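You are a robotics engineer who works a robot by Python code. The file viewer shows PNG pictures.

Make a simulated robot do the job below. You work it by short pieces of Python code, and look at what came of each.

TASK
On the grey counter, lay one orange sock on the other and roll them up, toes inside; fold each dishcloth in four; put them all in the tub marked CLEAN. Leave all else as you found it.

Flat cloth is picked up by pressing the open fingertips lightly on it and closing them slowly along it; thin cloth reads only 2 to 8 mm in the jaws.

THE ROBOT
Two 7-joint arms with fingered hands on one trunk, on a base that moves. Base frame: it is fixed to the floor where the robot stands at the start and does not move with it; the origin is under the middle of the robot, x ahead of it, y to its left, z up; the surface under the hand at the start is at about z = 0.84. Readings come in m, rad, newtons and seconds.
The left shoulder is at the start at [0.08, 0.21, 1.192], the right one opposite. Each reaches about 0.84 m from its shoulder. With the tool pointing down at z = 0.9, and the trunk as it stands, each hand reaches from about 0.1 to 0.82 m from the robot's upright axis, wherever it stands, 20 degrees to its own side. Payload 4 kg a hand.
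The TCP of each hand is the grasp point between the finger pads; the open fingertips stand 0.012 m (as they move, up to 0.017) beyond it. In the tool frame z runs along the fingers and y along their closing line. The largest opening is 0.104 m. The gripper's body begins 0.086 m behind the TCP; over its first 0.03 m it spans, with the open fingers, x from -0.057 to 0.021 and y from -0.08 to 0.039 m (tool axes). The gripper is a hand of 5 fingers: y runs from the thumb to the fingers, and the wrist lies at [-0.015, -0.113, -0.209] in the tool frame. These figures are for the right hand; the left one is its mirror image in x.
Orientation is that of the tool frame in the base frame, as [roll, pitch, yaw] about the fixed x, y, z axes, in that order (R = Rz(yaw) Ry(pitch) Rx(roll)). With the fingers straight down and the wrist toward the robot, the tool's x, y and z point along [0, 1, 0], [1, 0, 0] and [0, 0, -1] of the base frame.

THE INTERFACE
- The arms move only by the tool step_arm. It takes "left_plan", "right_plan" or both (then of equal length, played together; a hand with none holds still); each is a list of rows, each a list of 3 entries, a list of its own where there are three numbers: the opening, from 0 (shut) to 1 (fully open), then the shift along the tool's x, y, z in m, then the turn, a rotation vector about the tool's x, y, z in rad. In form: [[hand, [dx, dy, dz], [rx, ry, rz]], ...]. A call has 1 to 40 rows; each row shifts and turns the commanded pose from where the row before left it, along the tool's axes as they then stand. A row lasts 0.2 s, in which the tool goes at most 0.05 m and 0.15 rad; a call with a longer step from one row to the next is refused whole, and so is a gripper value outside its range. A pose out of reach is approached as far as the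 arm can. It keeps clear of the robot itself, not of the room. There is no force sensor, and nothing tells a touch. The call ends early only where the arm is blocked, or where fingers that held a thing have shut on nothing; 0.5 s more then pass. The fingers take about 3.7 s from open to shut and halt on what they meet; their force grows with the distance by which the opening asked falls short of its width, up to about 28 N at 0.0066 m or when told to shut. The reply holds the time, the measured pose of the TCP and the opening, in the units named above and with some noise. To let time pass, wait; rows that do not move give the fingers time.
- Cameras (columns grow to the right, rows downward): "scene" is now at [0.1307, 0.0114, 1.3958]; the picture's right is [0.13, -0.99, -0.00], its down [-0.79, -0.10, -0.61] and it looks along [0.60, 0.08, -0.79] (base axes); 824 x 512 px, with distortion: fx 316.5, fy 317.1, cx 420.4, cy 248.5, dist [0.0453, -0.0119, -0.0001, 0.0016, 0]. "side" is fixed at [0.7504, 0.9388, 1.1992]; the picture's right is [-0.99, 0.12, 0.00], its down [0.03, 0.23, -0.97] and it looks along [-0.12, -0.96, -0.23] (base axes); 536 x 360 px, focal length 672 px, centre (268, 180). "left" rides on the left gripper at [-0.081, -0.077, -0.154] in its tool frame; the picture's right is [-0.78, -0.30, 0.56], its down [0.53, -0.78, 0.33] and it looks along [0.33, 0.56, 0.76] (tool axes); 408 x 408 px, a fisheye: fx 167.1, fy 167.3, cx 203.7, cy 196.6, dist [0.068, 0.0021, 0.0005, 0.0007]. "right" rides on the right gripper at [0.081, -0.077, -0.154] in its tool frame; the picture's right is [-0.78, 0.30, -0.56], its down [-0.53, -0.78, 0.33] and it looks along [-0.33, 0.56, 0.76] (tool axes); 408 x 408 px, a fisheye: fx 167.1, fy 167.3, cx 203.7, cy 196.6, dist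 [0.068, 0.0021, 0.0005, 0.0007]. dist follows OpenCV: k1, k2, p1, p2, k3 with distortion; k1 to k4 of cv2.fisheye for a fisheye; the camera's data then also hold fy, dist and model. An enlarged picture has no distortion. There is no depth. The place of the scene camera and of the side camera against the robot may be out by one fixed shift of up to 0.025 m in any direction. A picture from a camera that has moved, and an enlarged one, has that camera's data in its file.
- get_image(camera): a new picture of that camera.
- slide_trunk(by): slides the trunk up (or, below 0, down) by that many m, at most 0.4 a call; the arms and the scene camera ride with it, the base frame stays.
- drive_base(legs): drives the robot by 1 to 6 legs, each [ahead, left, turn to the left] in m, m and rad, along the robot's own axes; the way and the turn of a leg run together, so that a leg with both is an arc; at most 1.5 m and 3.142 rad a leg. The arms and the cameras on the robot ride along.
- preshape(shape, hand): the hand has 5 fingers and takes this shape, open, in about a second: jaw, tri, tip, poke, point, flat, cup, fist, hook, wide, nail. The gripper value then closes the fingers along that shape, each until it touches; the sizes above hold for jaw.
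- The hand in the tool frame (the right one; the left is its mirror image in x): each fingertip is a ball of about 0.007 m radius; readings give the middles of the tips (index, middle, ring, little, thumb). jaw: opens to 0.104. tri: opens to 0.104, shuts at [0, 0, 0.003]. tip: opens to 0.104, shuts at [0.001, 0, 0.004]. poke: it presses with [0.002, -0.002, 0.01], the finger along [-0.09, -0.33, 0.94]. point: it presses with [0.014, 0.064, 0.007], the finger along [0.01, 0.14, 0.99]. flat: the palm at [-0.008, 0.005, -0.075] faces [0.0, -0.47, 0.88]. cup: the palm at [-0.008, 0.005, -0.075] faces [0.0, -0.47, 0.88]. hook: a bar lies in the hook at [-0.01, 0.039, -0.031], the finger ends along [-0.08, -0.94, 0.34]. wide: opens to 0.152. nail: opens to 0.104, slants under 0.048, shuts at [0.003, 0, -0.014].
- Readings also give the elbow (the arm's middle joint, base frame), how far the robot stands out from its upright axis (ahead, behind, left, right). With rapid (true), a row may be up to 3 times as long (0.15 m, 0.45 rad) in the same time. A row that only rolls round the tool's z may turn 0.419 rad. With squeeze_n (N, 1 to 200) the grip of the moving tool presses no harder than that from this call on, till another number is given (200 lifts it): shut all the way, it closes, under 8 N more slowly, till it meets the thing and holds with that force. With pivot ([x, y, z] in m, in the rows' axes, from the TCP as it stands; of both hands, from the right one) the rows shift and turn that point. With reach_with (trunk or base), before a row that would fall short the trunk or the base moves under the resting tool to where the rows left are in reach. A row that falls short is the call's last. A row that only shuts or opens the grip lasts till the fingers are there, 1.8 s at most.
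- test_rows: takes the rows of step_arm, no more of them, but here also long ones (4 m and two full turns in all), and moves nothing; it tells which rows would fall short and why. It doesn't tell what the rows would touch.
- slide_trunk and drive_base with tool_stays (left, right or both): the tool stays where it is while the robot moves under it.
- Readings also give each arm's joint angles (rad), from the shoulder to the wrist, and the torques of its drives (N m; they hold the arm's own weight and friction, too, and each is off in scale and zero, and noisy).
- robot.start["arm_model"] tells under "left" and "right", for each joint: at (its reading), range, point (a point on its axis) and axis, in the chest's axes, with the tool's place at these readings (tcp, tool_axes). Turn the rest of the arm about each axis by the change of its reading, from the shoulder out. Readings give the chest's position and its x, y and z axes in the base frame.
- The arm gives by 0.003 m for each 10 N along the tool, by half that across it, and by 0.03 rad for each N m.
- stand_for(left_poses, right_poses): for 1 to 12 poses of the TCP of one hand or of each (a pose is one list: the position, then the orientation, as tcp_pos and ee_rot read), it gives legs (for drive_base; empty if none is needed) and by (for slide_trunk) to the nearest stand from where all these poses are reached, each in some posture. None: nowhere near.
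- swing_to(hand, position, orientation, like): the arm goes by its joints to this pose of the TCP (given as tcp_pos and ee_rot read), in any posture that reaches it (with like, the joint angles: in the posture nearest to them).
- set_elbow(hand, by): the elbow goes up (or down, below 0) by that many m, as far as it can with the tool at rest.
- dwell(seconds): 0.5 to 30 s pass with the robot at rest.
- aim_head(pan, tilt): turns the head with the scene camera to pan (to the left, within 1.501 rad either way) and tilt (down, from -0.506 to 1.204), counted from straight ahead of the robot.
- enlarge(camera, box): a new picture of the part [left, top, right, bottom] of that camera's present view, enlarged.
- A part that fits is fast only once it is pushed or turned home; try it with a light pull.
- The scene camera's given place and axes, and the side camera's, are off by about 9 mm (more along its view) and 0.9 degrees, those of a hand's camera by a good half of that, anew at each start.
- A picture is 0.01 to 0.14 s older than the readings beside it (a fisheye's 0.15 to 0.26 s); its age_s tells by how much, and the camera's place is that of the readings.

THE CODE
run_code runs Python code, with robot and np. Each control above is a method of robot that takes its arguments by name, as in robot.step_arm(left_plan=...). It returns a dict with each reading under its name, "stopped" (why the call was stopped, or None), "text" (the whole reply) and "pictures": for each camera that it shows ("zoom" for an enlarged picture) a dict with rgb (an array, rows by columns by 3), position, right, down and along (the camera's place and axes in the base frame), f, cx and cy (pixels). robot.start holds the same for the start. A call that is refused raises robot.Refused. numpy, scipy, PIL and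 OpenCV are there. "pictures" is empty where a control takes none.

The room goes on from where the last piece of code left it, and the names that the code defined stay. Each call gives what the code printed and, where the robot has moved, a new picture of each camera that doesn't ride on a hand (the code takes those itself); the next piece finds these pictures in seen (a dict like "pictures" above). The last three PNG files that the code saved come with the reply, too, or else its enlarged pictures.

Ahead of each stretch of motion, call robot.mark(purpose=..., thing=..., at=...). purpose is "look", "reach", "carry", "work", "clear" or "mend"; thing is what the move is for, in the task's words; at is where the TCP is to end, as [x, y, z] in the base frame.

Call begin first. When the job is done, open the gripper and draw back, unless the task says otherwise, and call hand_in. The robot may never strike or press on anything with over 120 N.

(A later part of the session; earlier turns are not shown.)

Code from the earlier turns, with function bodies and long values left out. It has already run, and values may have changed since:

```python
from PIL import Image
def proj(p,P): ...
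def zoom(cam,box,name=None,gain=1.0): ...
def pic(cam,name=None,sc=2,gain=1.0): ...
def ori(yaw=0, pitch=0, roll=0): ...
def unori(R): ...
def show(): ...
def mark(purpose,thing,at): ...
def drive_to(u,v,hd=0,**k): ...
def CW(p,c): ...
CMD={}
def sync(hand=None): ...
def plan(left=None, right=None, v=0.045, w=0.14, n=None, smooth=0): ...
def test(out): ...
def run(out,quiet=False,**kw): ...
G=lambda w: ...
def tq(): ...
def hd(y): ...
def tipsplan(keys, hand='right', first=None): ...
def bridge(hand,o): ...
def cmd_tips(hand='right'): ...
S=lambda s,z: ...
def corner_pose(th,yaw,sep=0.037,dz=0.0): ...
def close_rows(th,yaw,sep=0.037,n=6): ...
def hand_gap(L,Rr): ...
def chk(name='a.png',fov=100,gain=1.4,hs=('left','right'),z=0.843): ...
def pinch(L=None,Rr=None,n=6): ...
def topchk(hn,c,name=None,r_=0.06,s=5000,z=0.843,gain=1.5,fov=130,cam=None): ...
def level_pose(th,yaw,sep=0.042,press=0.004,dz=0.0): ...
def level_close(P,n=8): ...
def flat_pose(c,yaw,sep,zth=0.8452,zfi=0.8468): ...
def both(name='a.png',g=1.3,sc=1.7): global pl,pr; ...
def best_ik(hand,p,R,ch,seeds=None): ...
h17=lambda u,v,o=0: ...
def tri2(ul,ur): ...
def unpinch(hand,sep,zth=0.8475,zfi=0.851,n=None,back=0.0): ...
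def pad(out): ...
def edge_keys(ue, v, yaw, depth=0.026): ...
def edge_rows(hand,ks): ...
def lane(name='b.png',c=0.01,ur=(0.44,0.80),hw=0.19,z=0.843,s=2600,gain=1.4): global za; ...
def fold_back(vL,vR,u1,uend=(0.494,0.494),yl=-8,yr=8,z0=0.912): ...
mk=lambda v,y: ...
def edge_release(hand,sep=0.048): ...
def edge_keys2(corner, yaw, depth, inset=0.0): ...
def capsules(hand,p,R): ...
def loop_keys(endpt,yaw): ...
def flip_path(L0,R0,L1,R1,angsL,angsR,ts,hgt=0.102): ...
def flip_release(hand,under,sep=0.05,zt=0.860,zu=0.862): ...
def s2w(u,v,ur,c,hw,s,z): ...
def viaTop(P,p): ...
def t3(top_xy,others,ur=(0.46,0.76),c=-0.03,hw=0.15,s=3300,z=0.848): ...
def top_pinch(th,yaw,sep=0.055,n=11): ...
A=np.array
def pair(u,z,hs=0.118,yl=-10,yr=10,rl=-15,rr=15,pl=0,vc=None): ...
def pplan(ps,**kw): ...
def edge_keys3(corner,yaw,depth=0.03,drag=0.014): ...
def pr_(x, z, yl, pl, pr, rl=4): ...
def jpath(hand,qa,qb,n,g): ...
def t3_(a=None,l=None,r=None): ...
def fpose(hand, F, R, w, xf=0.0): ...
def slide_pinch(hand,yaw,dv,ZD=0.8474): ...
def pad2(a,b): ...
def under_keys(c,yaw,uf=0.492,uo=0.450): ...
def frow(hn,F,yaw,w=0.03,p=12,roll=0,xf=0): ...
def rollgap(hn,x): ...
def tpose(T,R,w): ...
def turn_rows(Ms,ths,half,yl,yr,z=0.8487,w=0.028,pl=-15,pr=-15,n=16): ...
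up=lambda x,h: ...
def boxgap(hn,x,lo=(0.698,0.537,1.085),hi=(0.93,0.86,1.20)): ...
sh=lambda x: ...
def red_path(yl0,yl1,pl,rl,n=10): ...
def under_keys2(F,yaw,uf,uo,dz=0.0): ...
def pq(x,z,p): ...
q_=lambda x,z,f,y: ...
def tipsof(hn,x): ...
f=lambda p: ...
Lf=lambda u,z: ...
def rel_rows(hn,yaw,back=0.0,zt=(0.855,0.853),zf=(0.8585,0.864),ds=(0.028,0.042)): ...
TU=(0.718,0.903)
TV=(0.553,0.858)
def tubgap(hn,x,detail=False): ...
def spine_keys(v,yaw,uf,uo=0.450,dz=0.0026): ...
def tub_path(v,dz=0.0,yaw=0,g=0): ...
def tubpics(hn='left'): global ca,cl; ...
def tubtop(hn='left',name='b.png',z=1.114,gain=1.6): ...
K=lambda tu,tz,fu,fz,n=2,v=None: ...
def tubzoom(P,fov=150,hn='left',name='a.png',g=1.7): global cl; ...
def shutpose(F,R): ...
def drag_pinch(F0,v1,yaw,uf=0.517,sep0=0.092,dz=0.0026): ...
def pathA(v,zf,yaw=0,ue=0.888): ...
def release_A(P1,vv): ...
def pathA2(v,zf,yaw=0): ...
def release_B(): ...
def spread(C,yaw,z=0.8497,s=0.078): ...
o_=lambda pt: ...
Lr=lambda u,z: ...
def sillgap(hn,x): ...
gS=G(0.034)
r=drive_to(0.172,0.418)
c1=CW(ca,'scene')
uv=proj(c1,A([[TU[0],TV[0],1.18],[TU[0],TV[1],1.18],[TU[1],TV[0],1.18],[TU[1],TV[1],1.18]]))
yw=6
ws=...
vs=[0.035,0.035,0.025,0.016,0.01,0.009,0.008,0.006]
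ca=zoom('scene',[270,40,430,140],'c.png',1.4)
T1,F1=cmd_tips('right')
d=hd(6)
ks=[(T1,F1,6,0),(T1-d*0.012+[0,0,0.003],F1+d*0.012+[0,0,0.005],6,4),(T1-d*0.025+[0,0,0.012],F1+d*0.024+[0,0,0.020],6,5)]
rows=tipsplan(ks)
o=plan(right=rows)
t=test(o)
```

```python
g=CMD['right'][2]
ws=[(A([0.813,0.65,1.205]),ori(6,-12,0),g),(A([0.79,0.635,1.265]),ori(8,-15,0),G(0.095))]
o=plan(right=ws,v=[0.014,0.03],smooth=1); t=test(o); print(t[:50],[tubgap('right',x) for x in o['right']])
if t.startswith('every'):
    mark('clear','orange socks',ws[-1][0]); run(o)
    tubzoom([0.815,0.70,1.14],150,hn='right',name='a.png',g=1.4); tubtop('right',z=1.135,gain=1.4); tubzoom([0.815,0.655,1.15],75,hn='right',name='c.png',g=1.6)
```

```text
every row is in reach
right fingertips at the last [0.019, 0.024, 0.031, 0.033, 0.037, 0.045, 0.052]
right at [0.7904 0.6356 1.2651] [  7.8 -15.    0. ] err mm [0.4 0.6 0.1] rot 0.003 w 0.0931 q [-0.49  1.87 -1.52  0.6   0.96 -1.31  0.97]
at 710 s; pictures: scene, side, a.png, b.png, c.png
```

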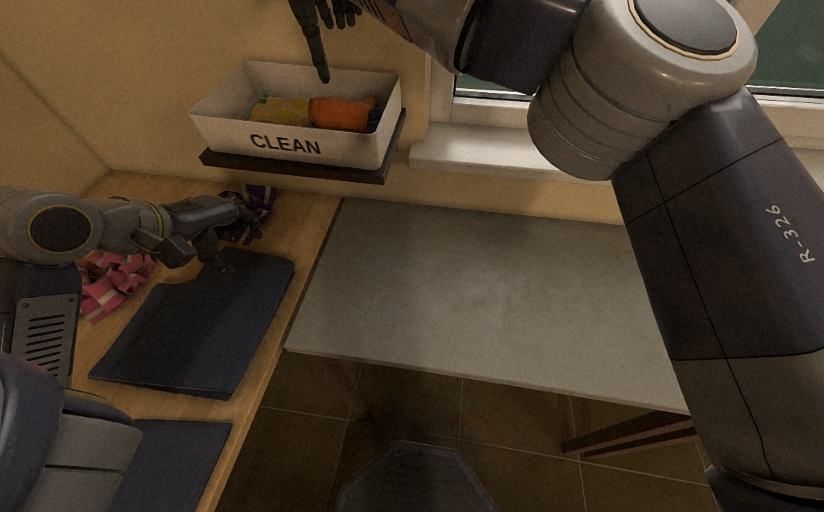

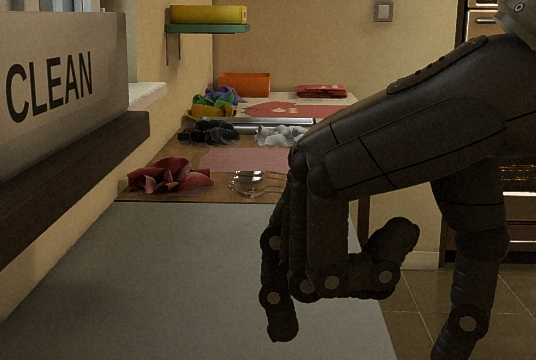

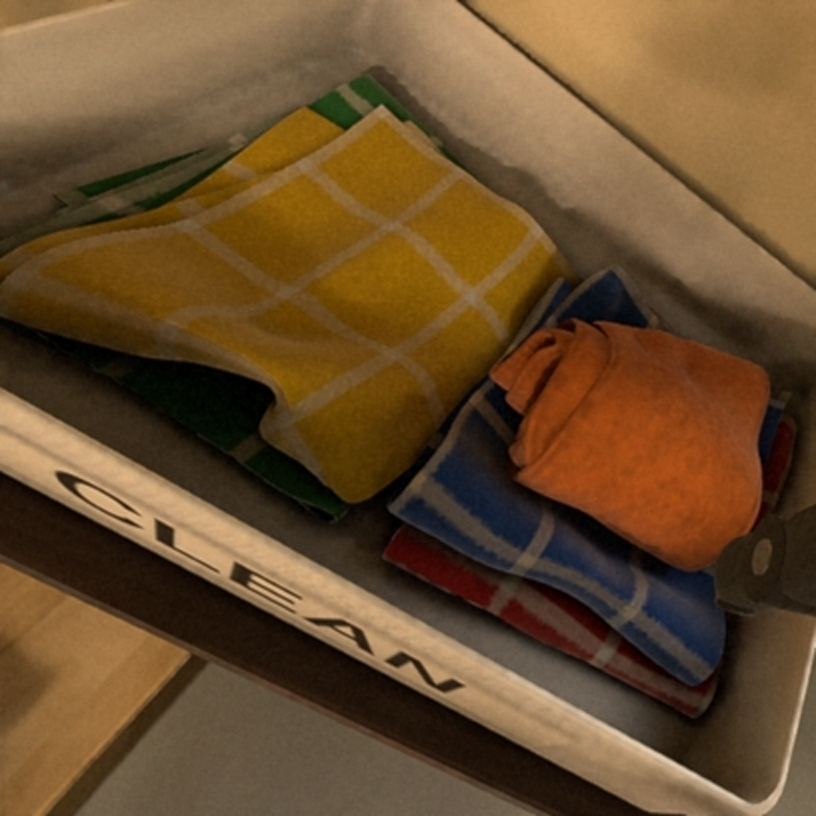

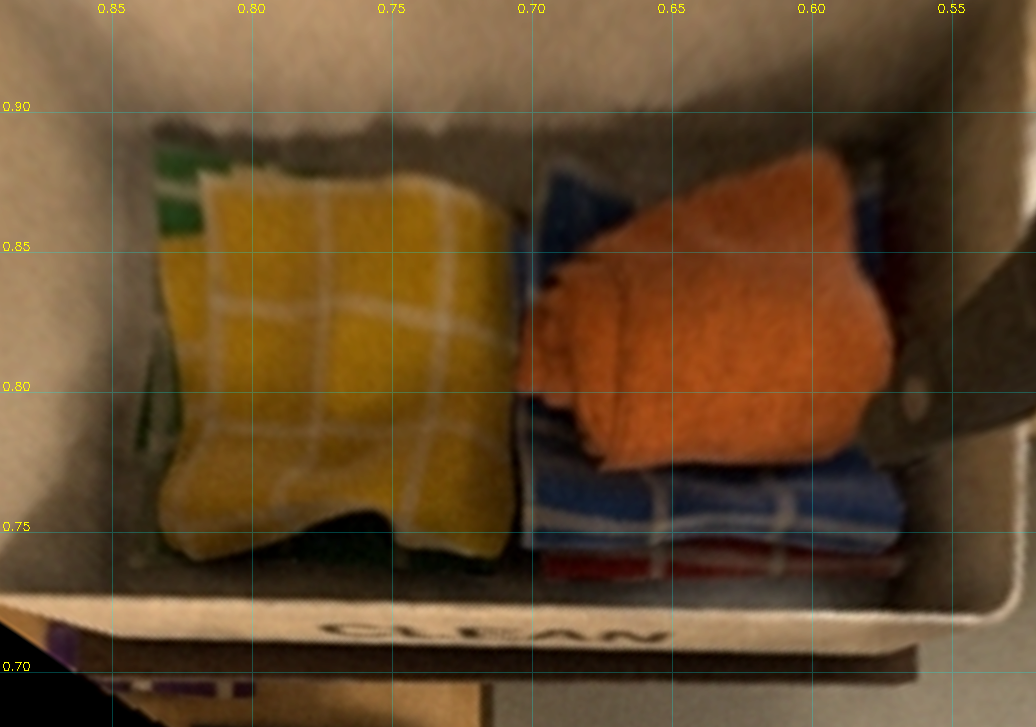

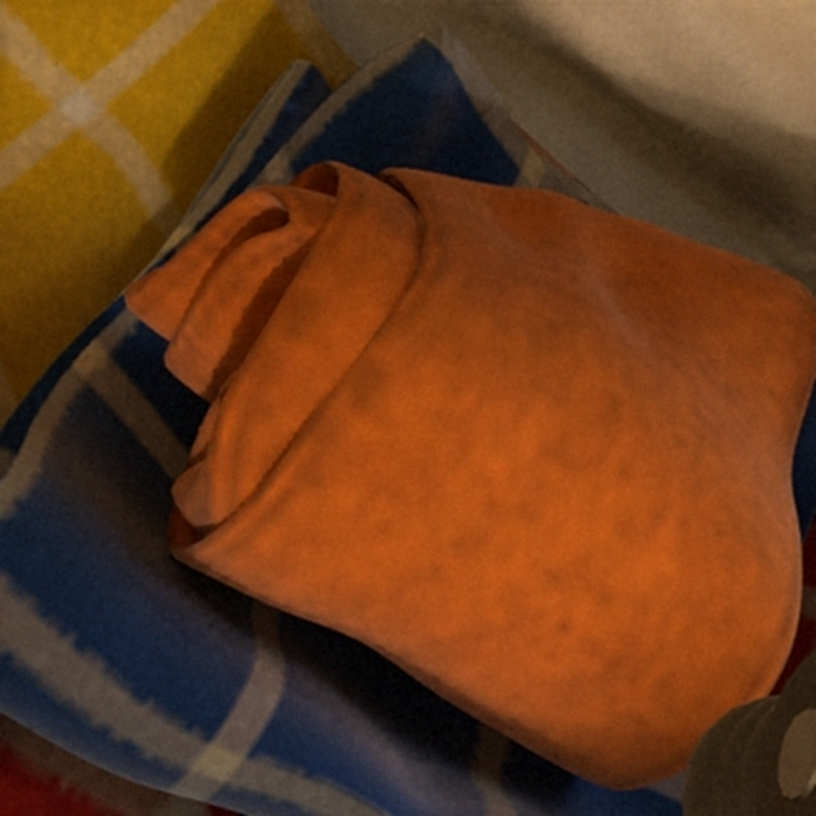

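```python
tubzoom([0.775,0.77,1.13],55,hn='right',name='a.png',g=4.0)
tubzoom([0.84,0.81,1.13],50,hn='right',name='b.png',g=1.8)
tubzoom([0.815,0.70,1.14],150,hn='right',name='d.png',g=1.4); ca=zoom('scene',[235,70,395,170],'c.png',1.5)
```

```text
at 710 s; pictures: b.png, d.png, c.png
```

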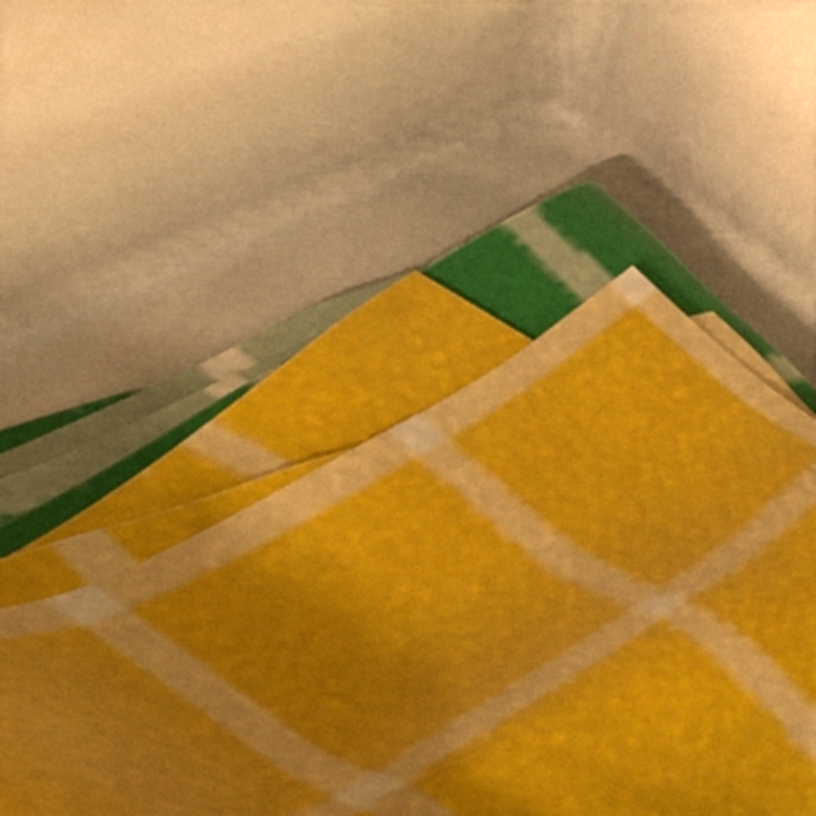

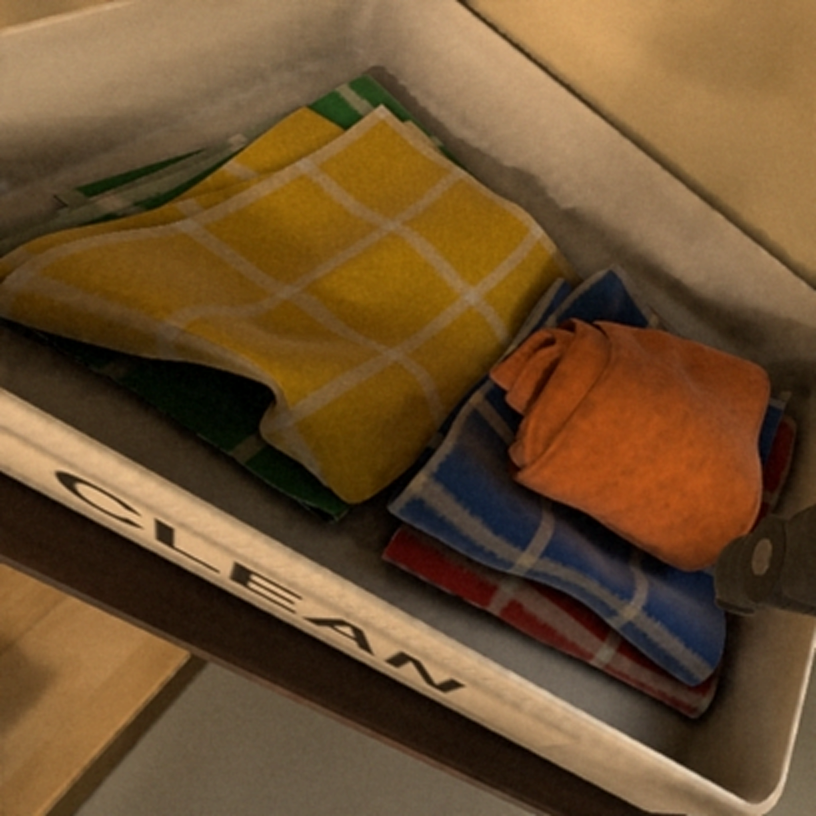

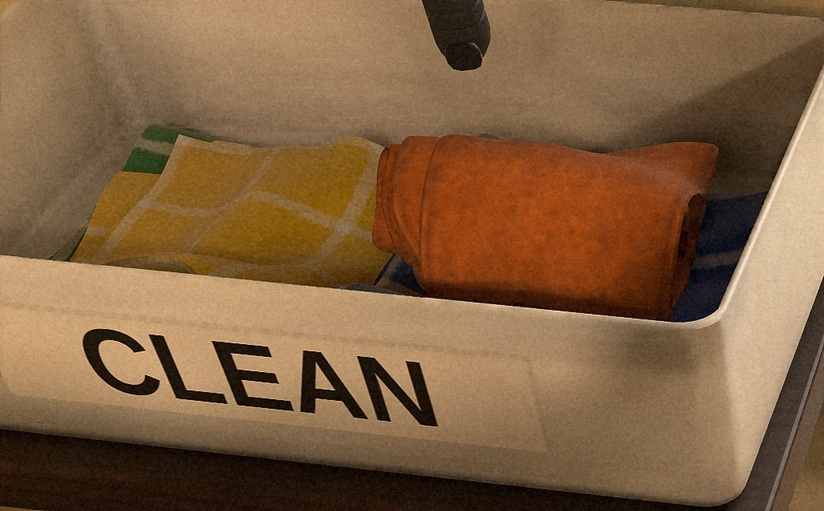

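```python
ws=[(A([0.70,0.52,1.265]),ori(12,-12,0),1.0),(A([0.60,0.24,1.12]),ori(12,-8,0),1.0)]
oR=plan(right=ws,v=0.045,smooth=2)['right']
p,R,g=CMD['left']; oL=[(p,R,g+(1-g)*min(1,(i+1)/9)) for i in range(len(oR))]
o=pad2(oL,oR); t=test(o); print(t[:50],len(oR),min(tubgap('right',x) for x in oR),min(hand_gap(a,b) for a,b in zip(o['left'],o['right'])))
if t.startswith('every'):
    mark('clear','orange socks',ws[-1][0]); run(o); show()
    ca=zoom('scene',[170,40,430,200],'a.png',1.5)
    Image.fromarray(pic('scene')['rgb']).resize((1648,1024),Image.BICUBIC).save('b.png')
    Image.fromarray(robot.start['pictures']['scene']['rgb']).resize((1236,768),Image.BICUBIC).save('c.png')
```

```text
every row is in reach
left fingertips at the last  12 0.059 0.203
left at [0.5637 0.7583 1.04  ] [-11.6  -5.    0. ] err mm [ 0.8 -1.1 -0.5] rot 0.0 w 0.104 q [ 1.69  0.74 -1.17  2.14  1.03 -1.52 -0.13]
right at [0.6003 0.2397 1.12  ] [12.1 -7.9  0.1] err mm [ 0.3 -0.3  0. ] rot 0.003 w 0.1037 q [ 1.2   1.54 -1.34  2.28  1.09 -1.26  0.92]
left [0.5637 0.7583 1.04  ] [-11.6  -5.    0. ] w 0.104 q [ 1.69  0.74 -1.17  2.14  1.03 -1.52 -0.13] elb [0.21 0.82 1.04]
right [0.6003 0.2397 1.12  ] [12.1 -7.9  0.1] w 0.1037 q [ 1.2   1.54 -1.34  2.28  1.09 -1.26  0.92] elb [ 0.34 -0.08  1.26]
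base [0.173 0.421] 0.005 chest z 1.2704 t 714.0 stopped None
at 714 s; pictures: scene, side, a.png, b.png, c.png
```

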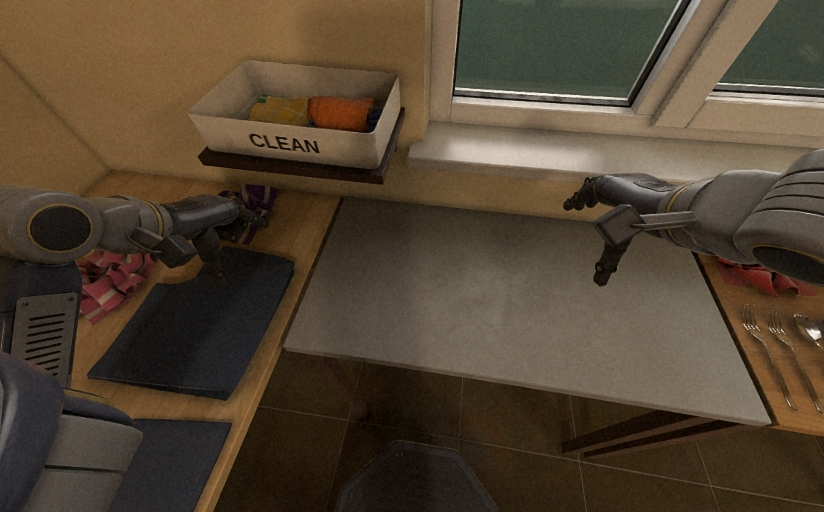

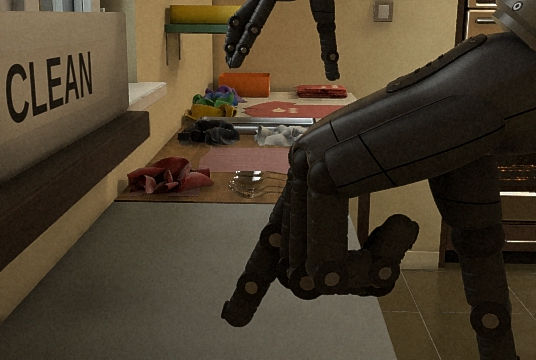

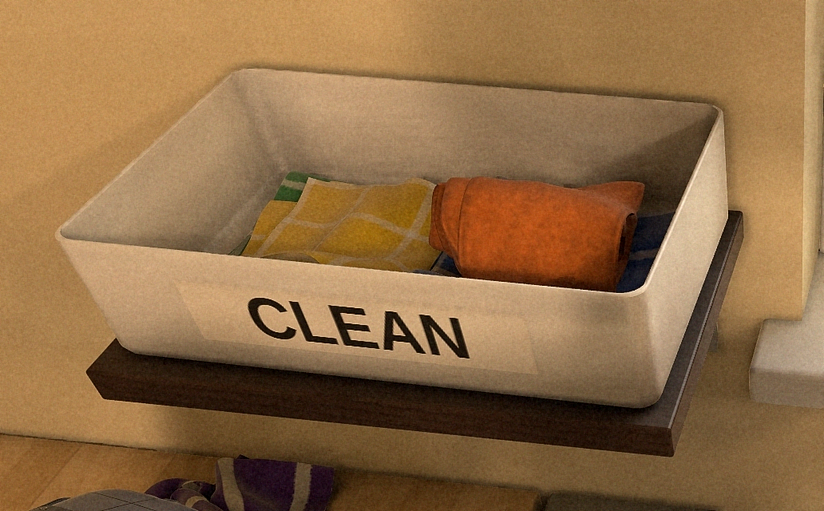

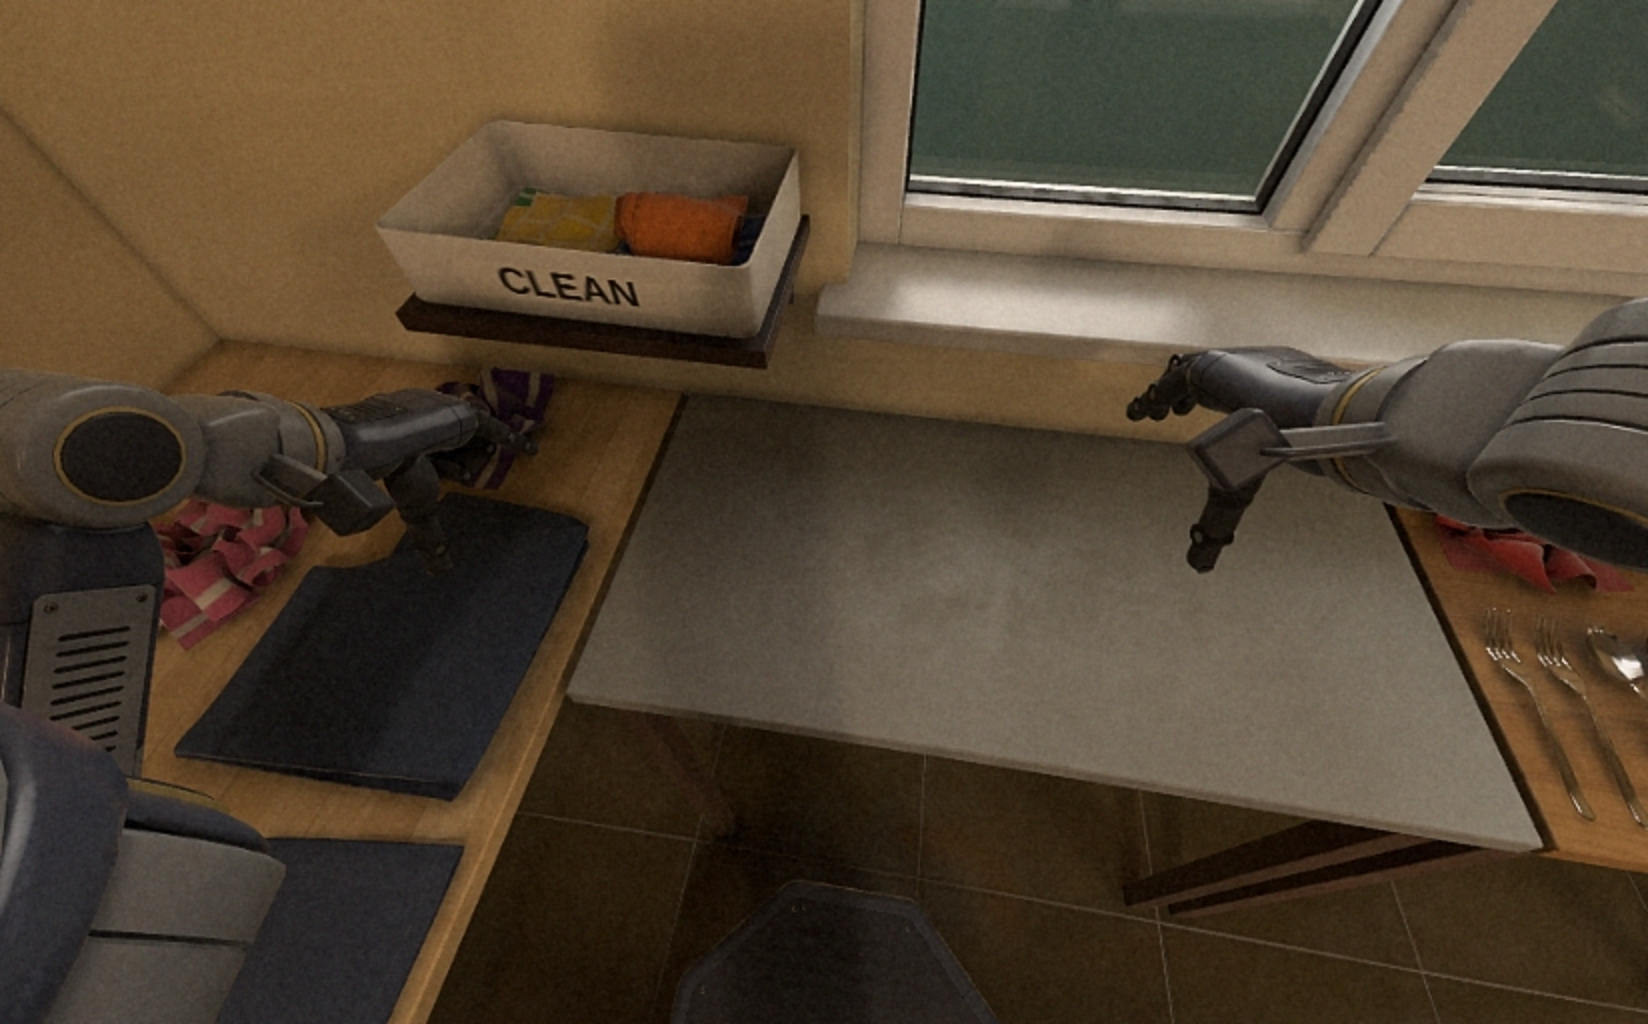

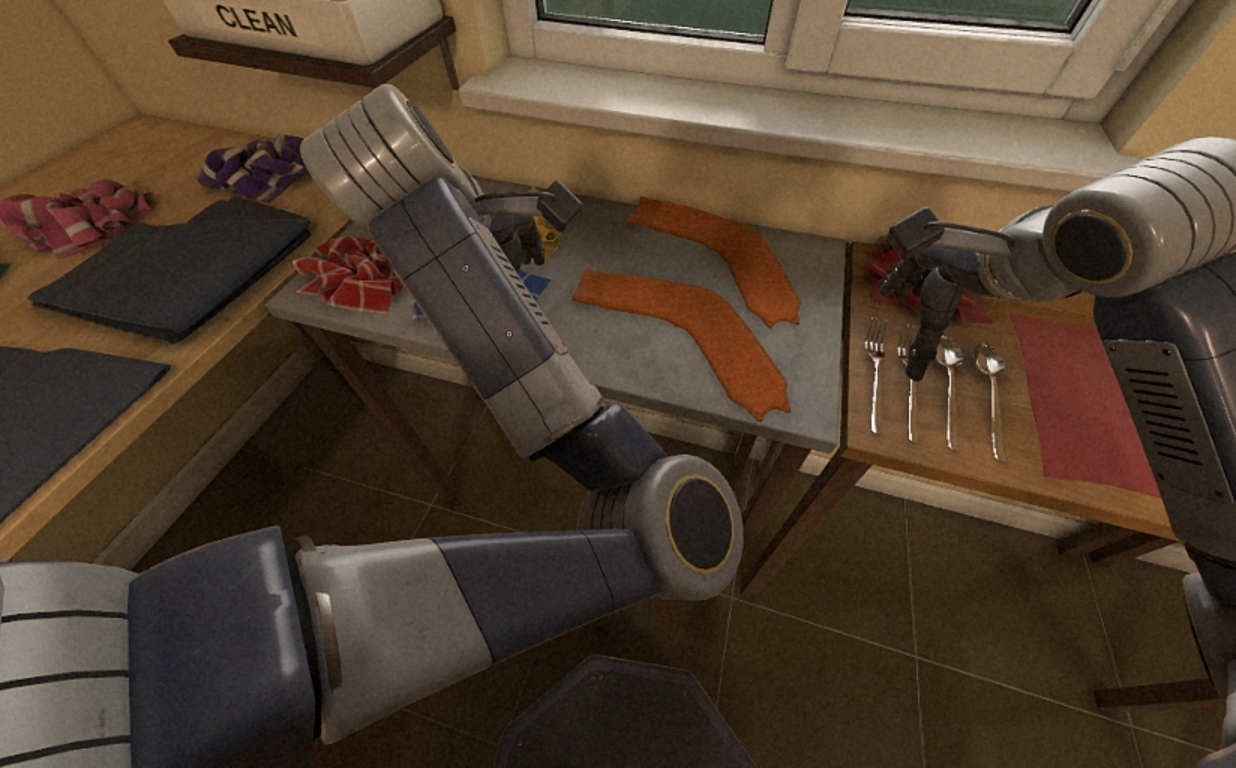

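Request:
hand_in()

```text
Handed in.
```

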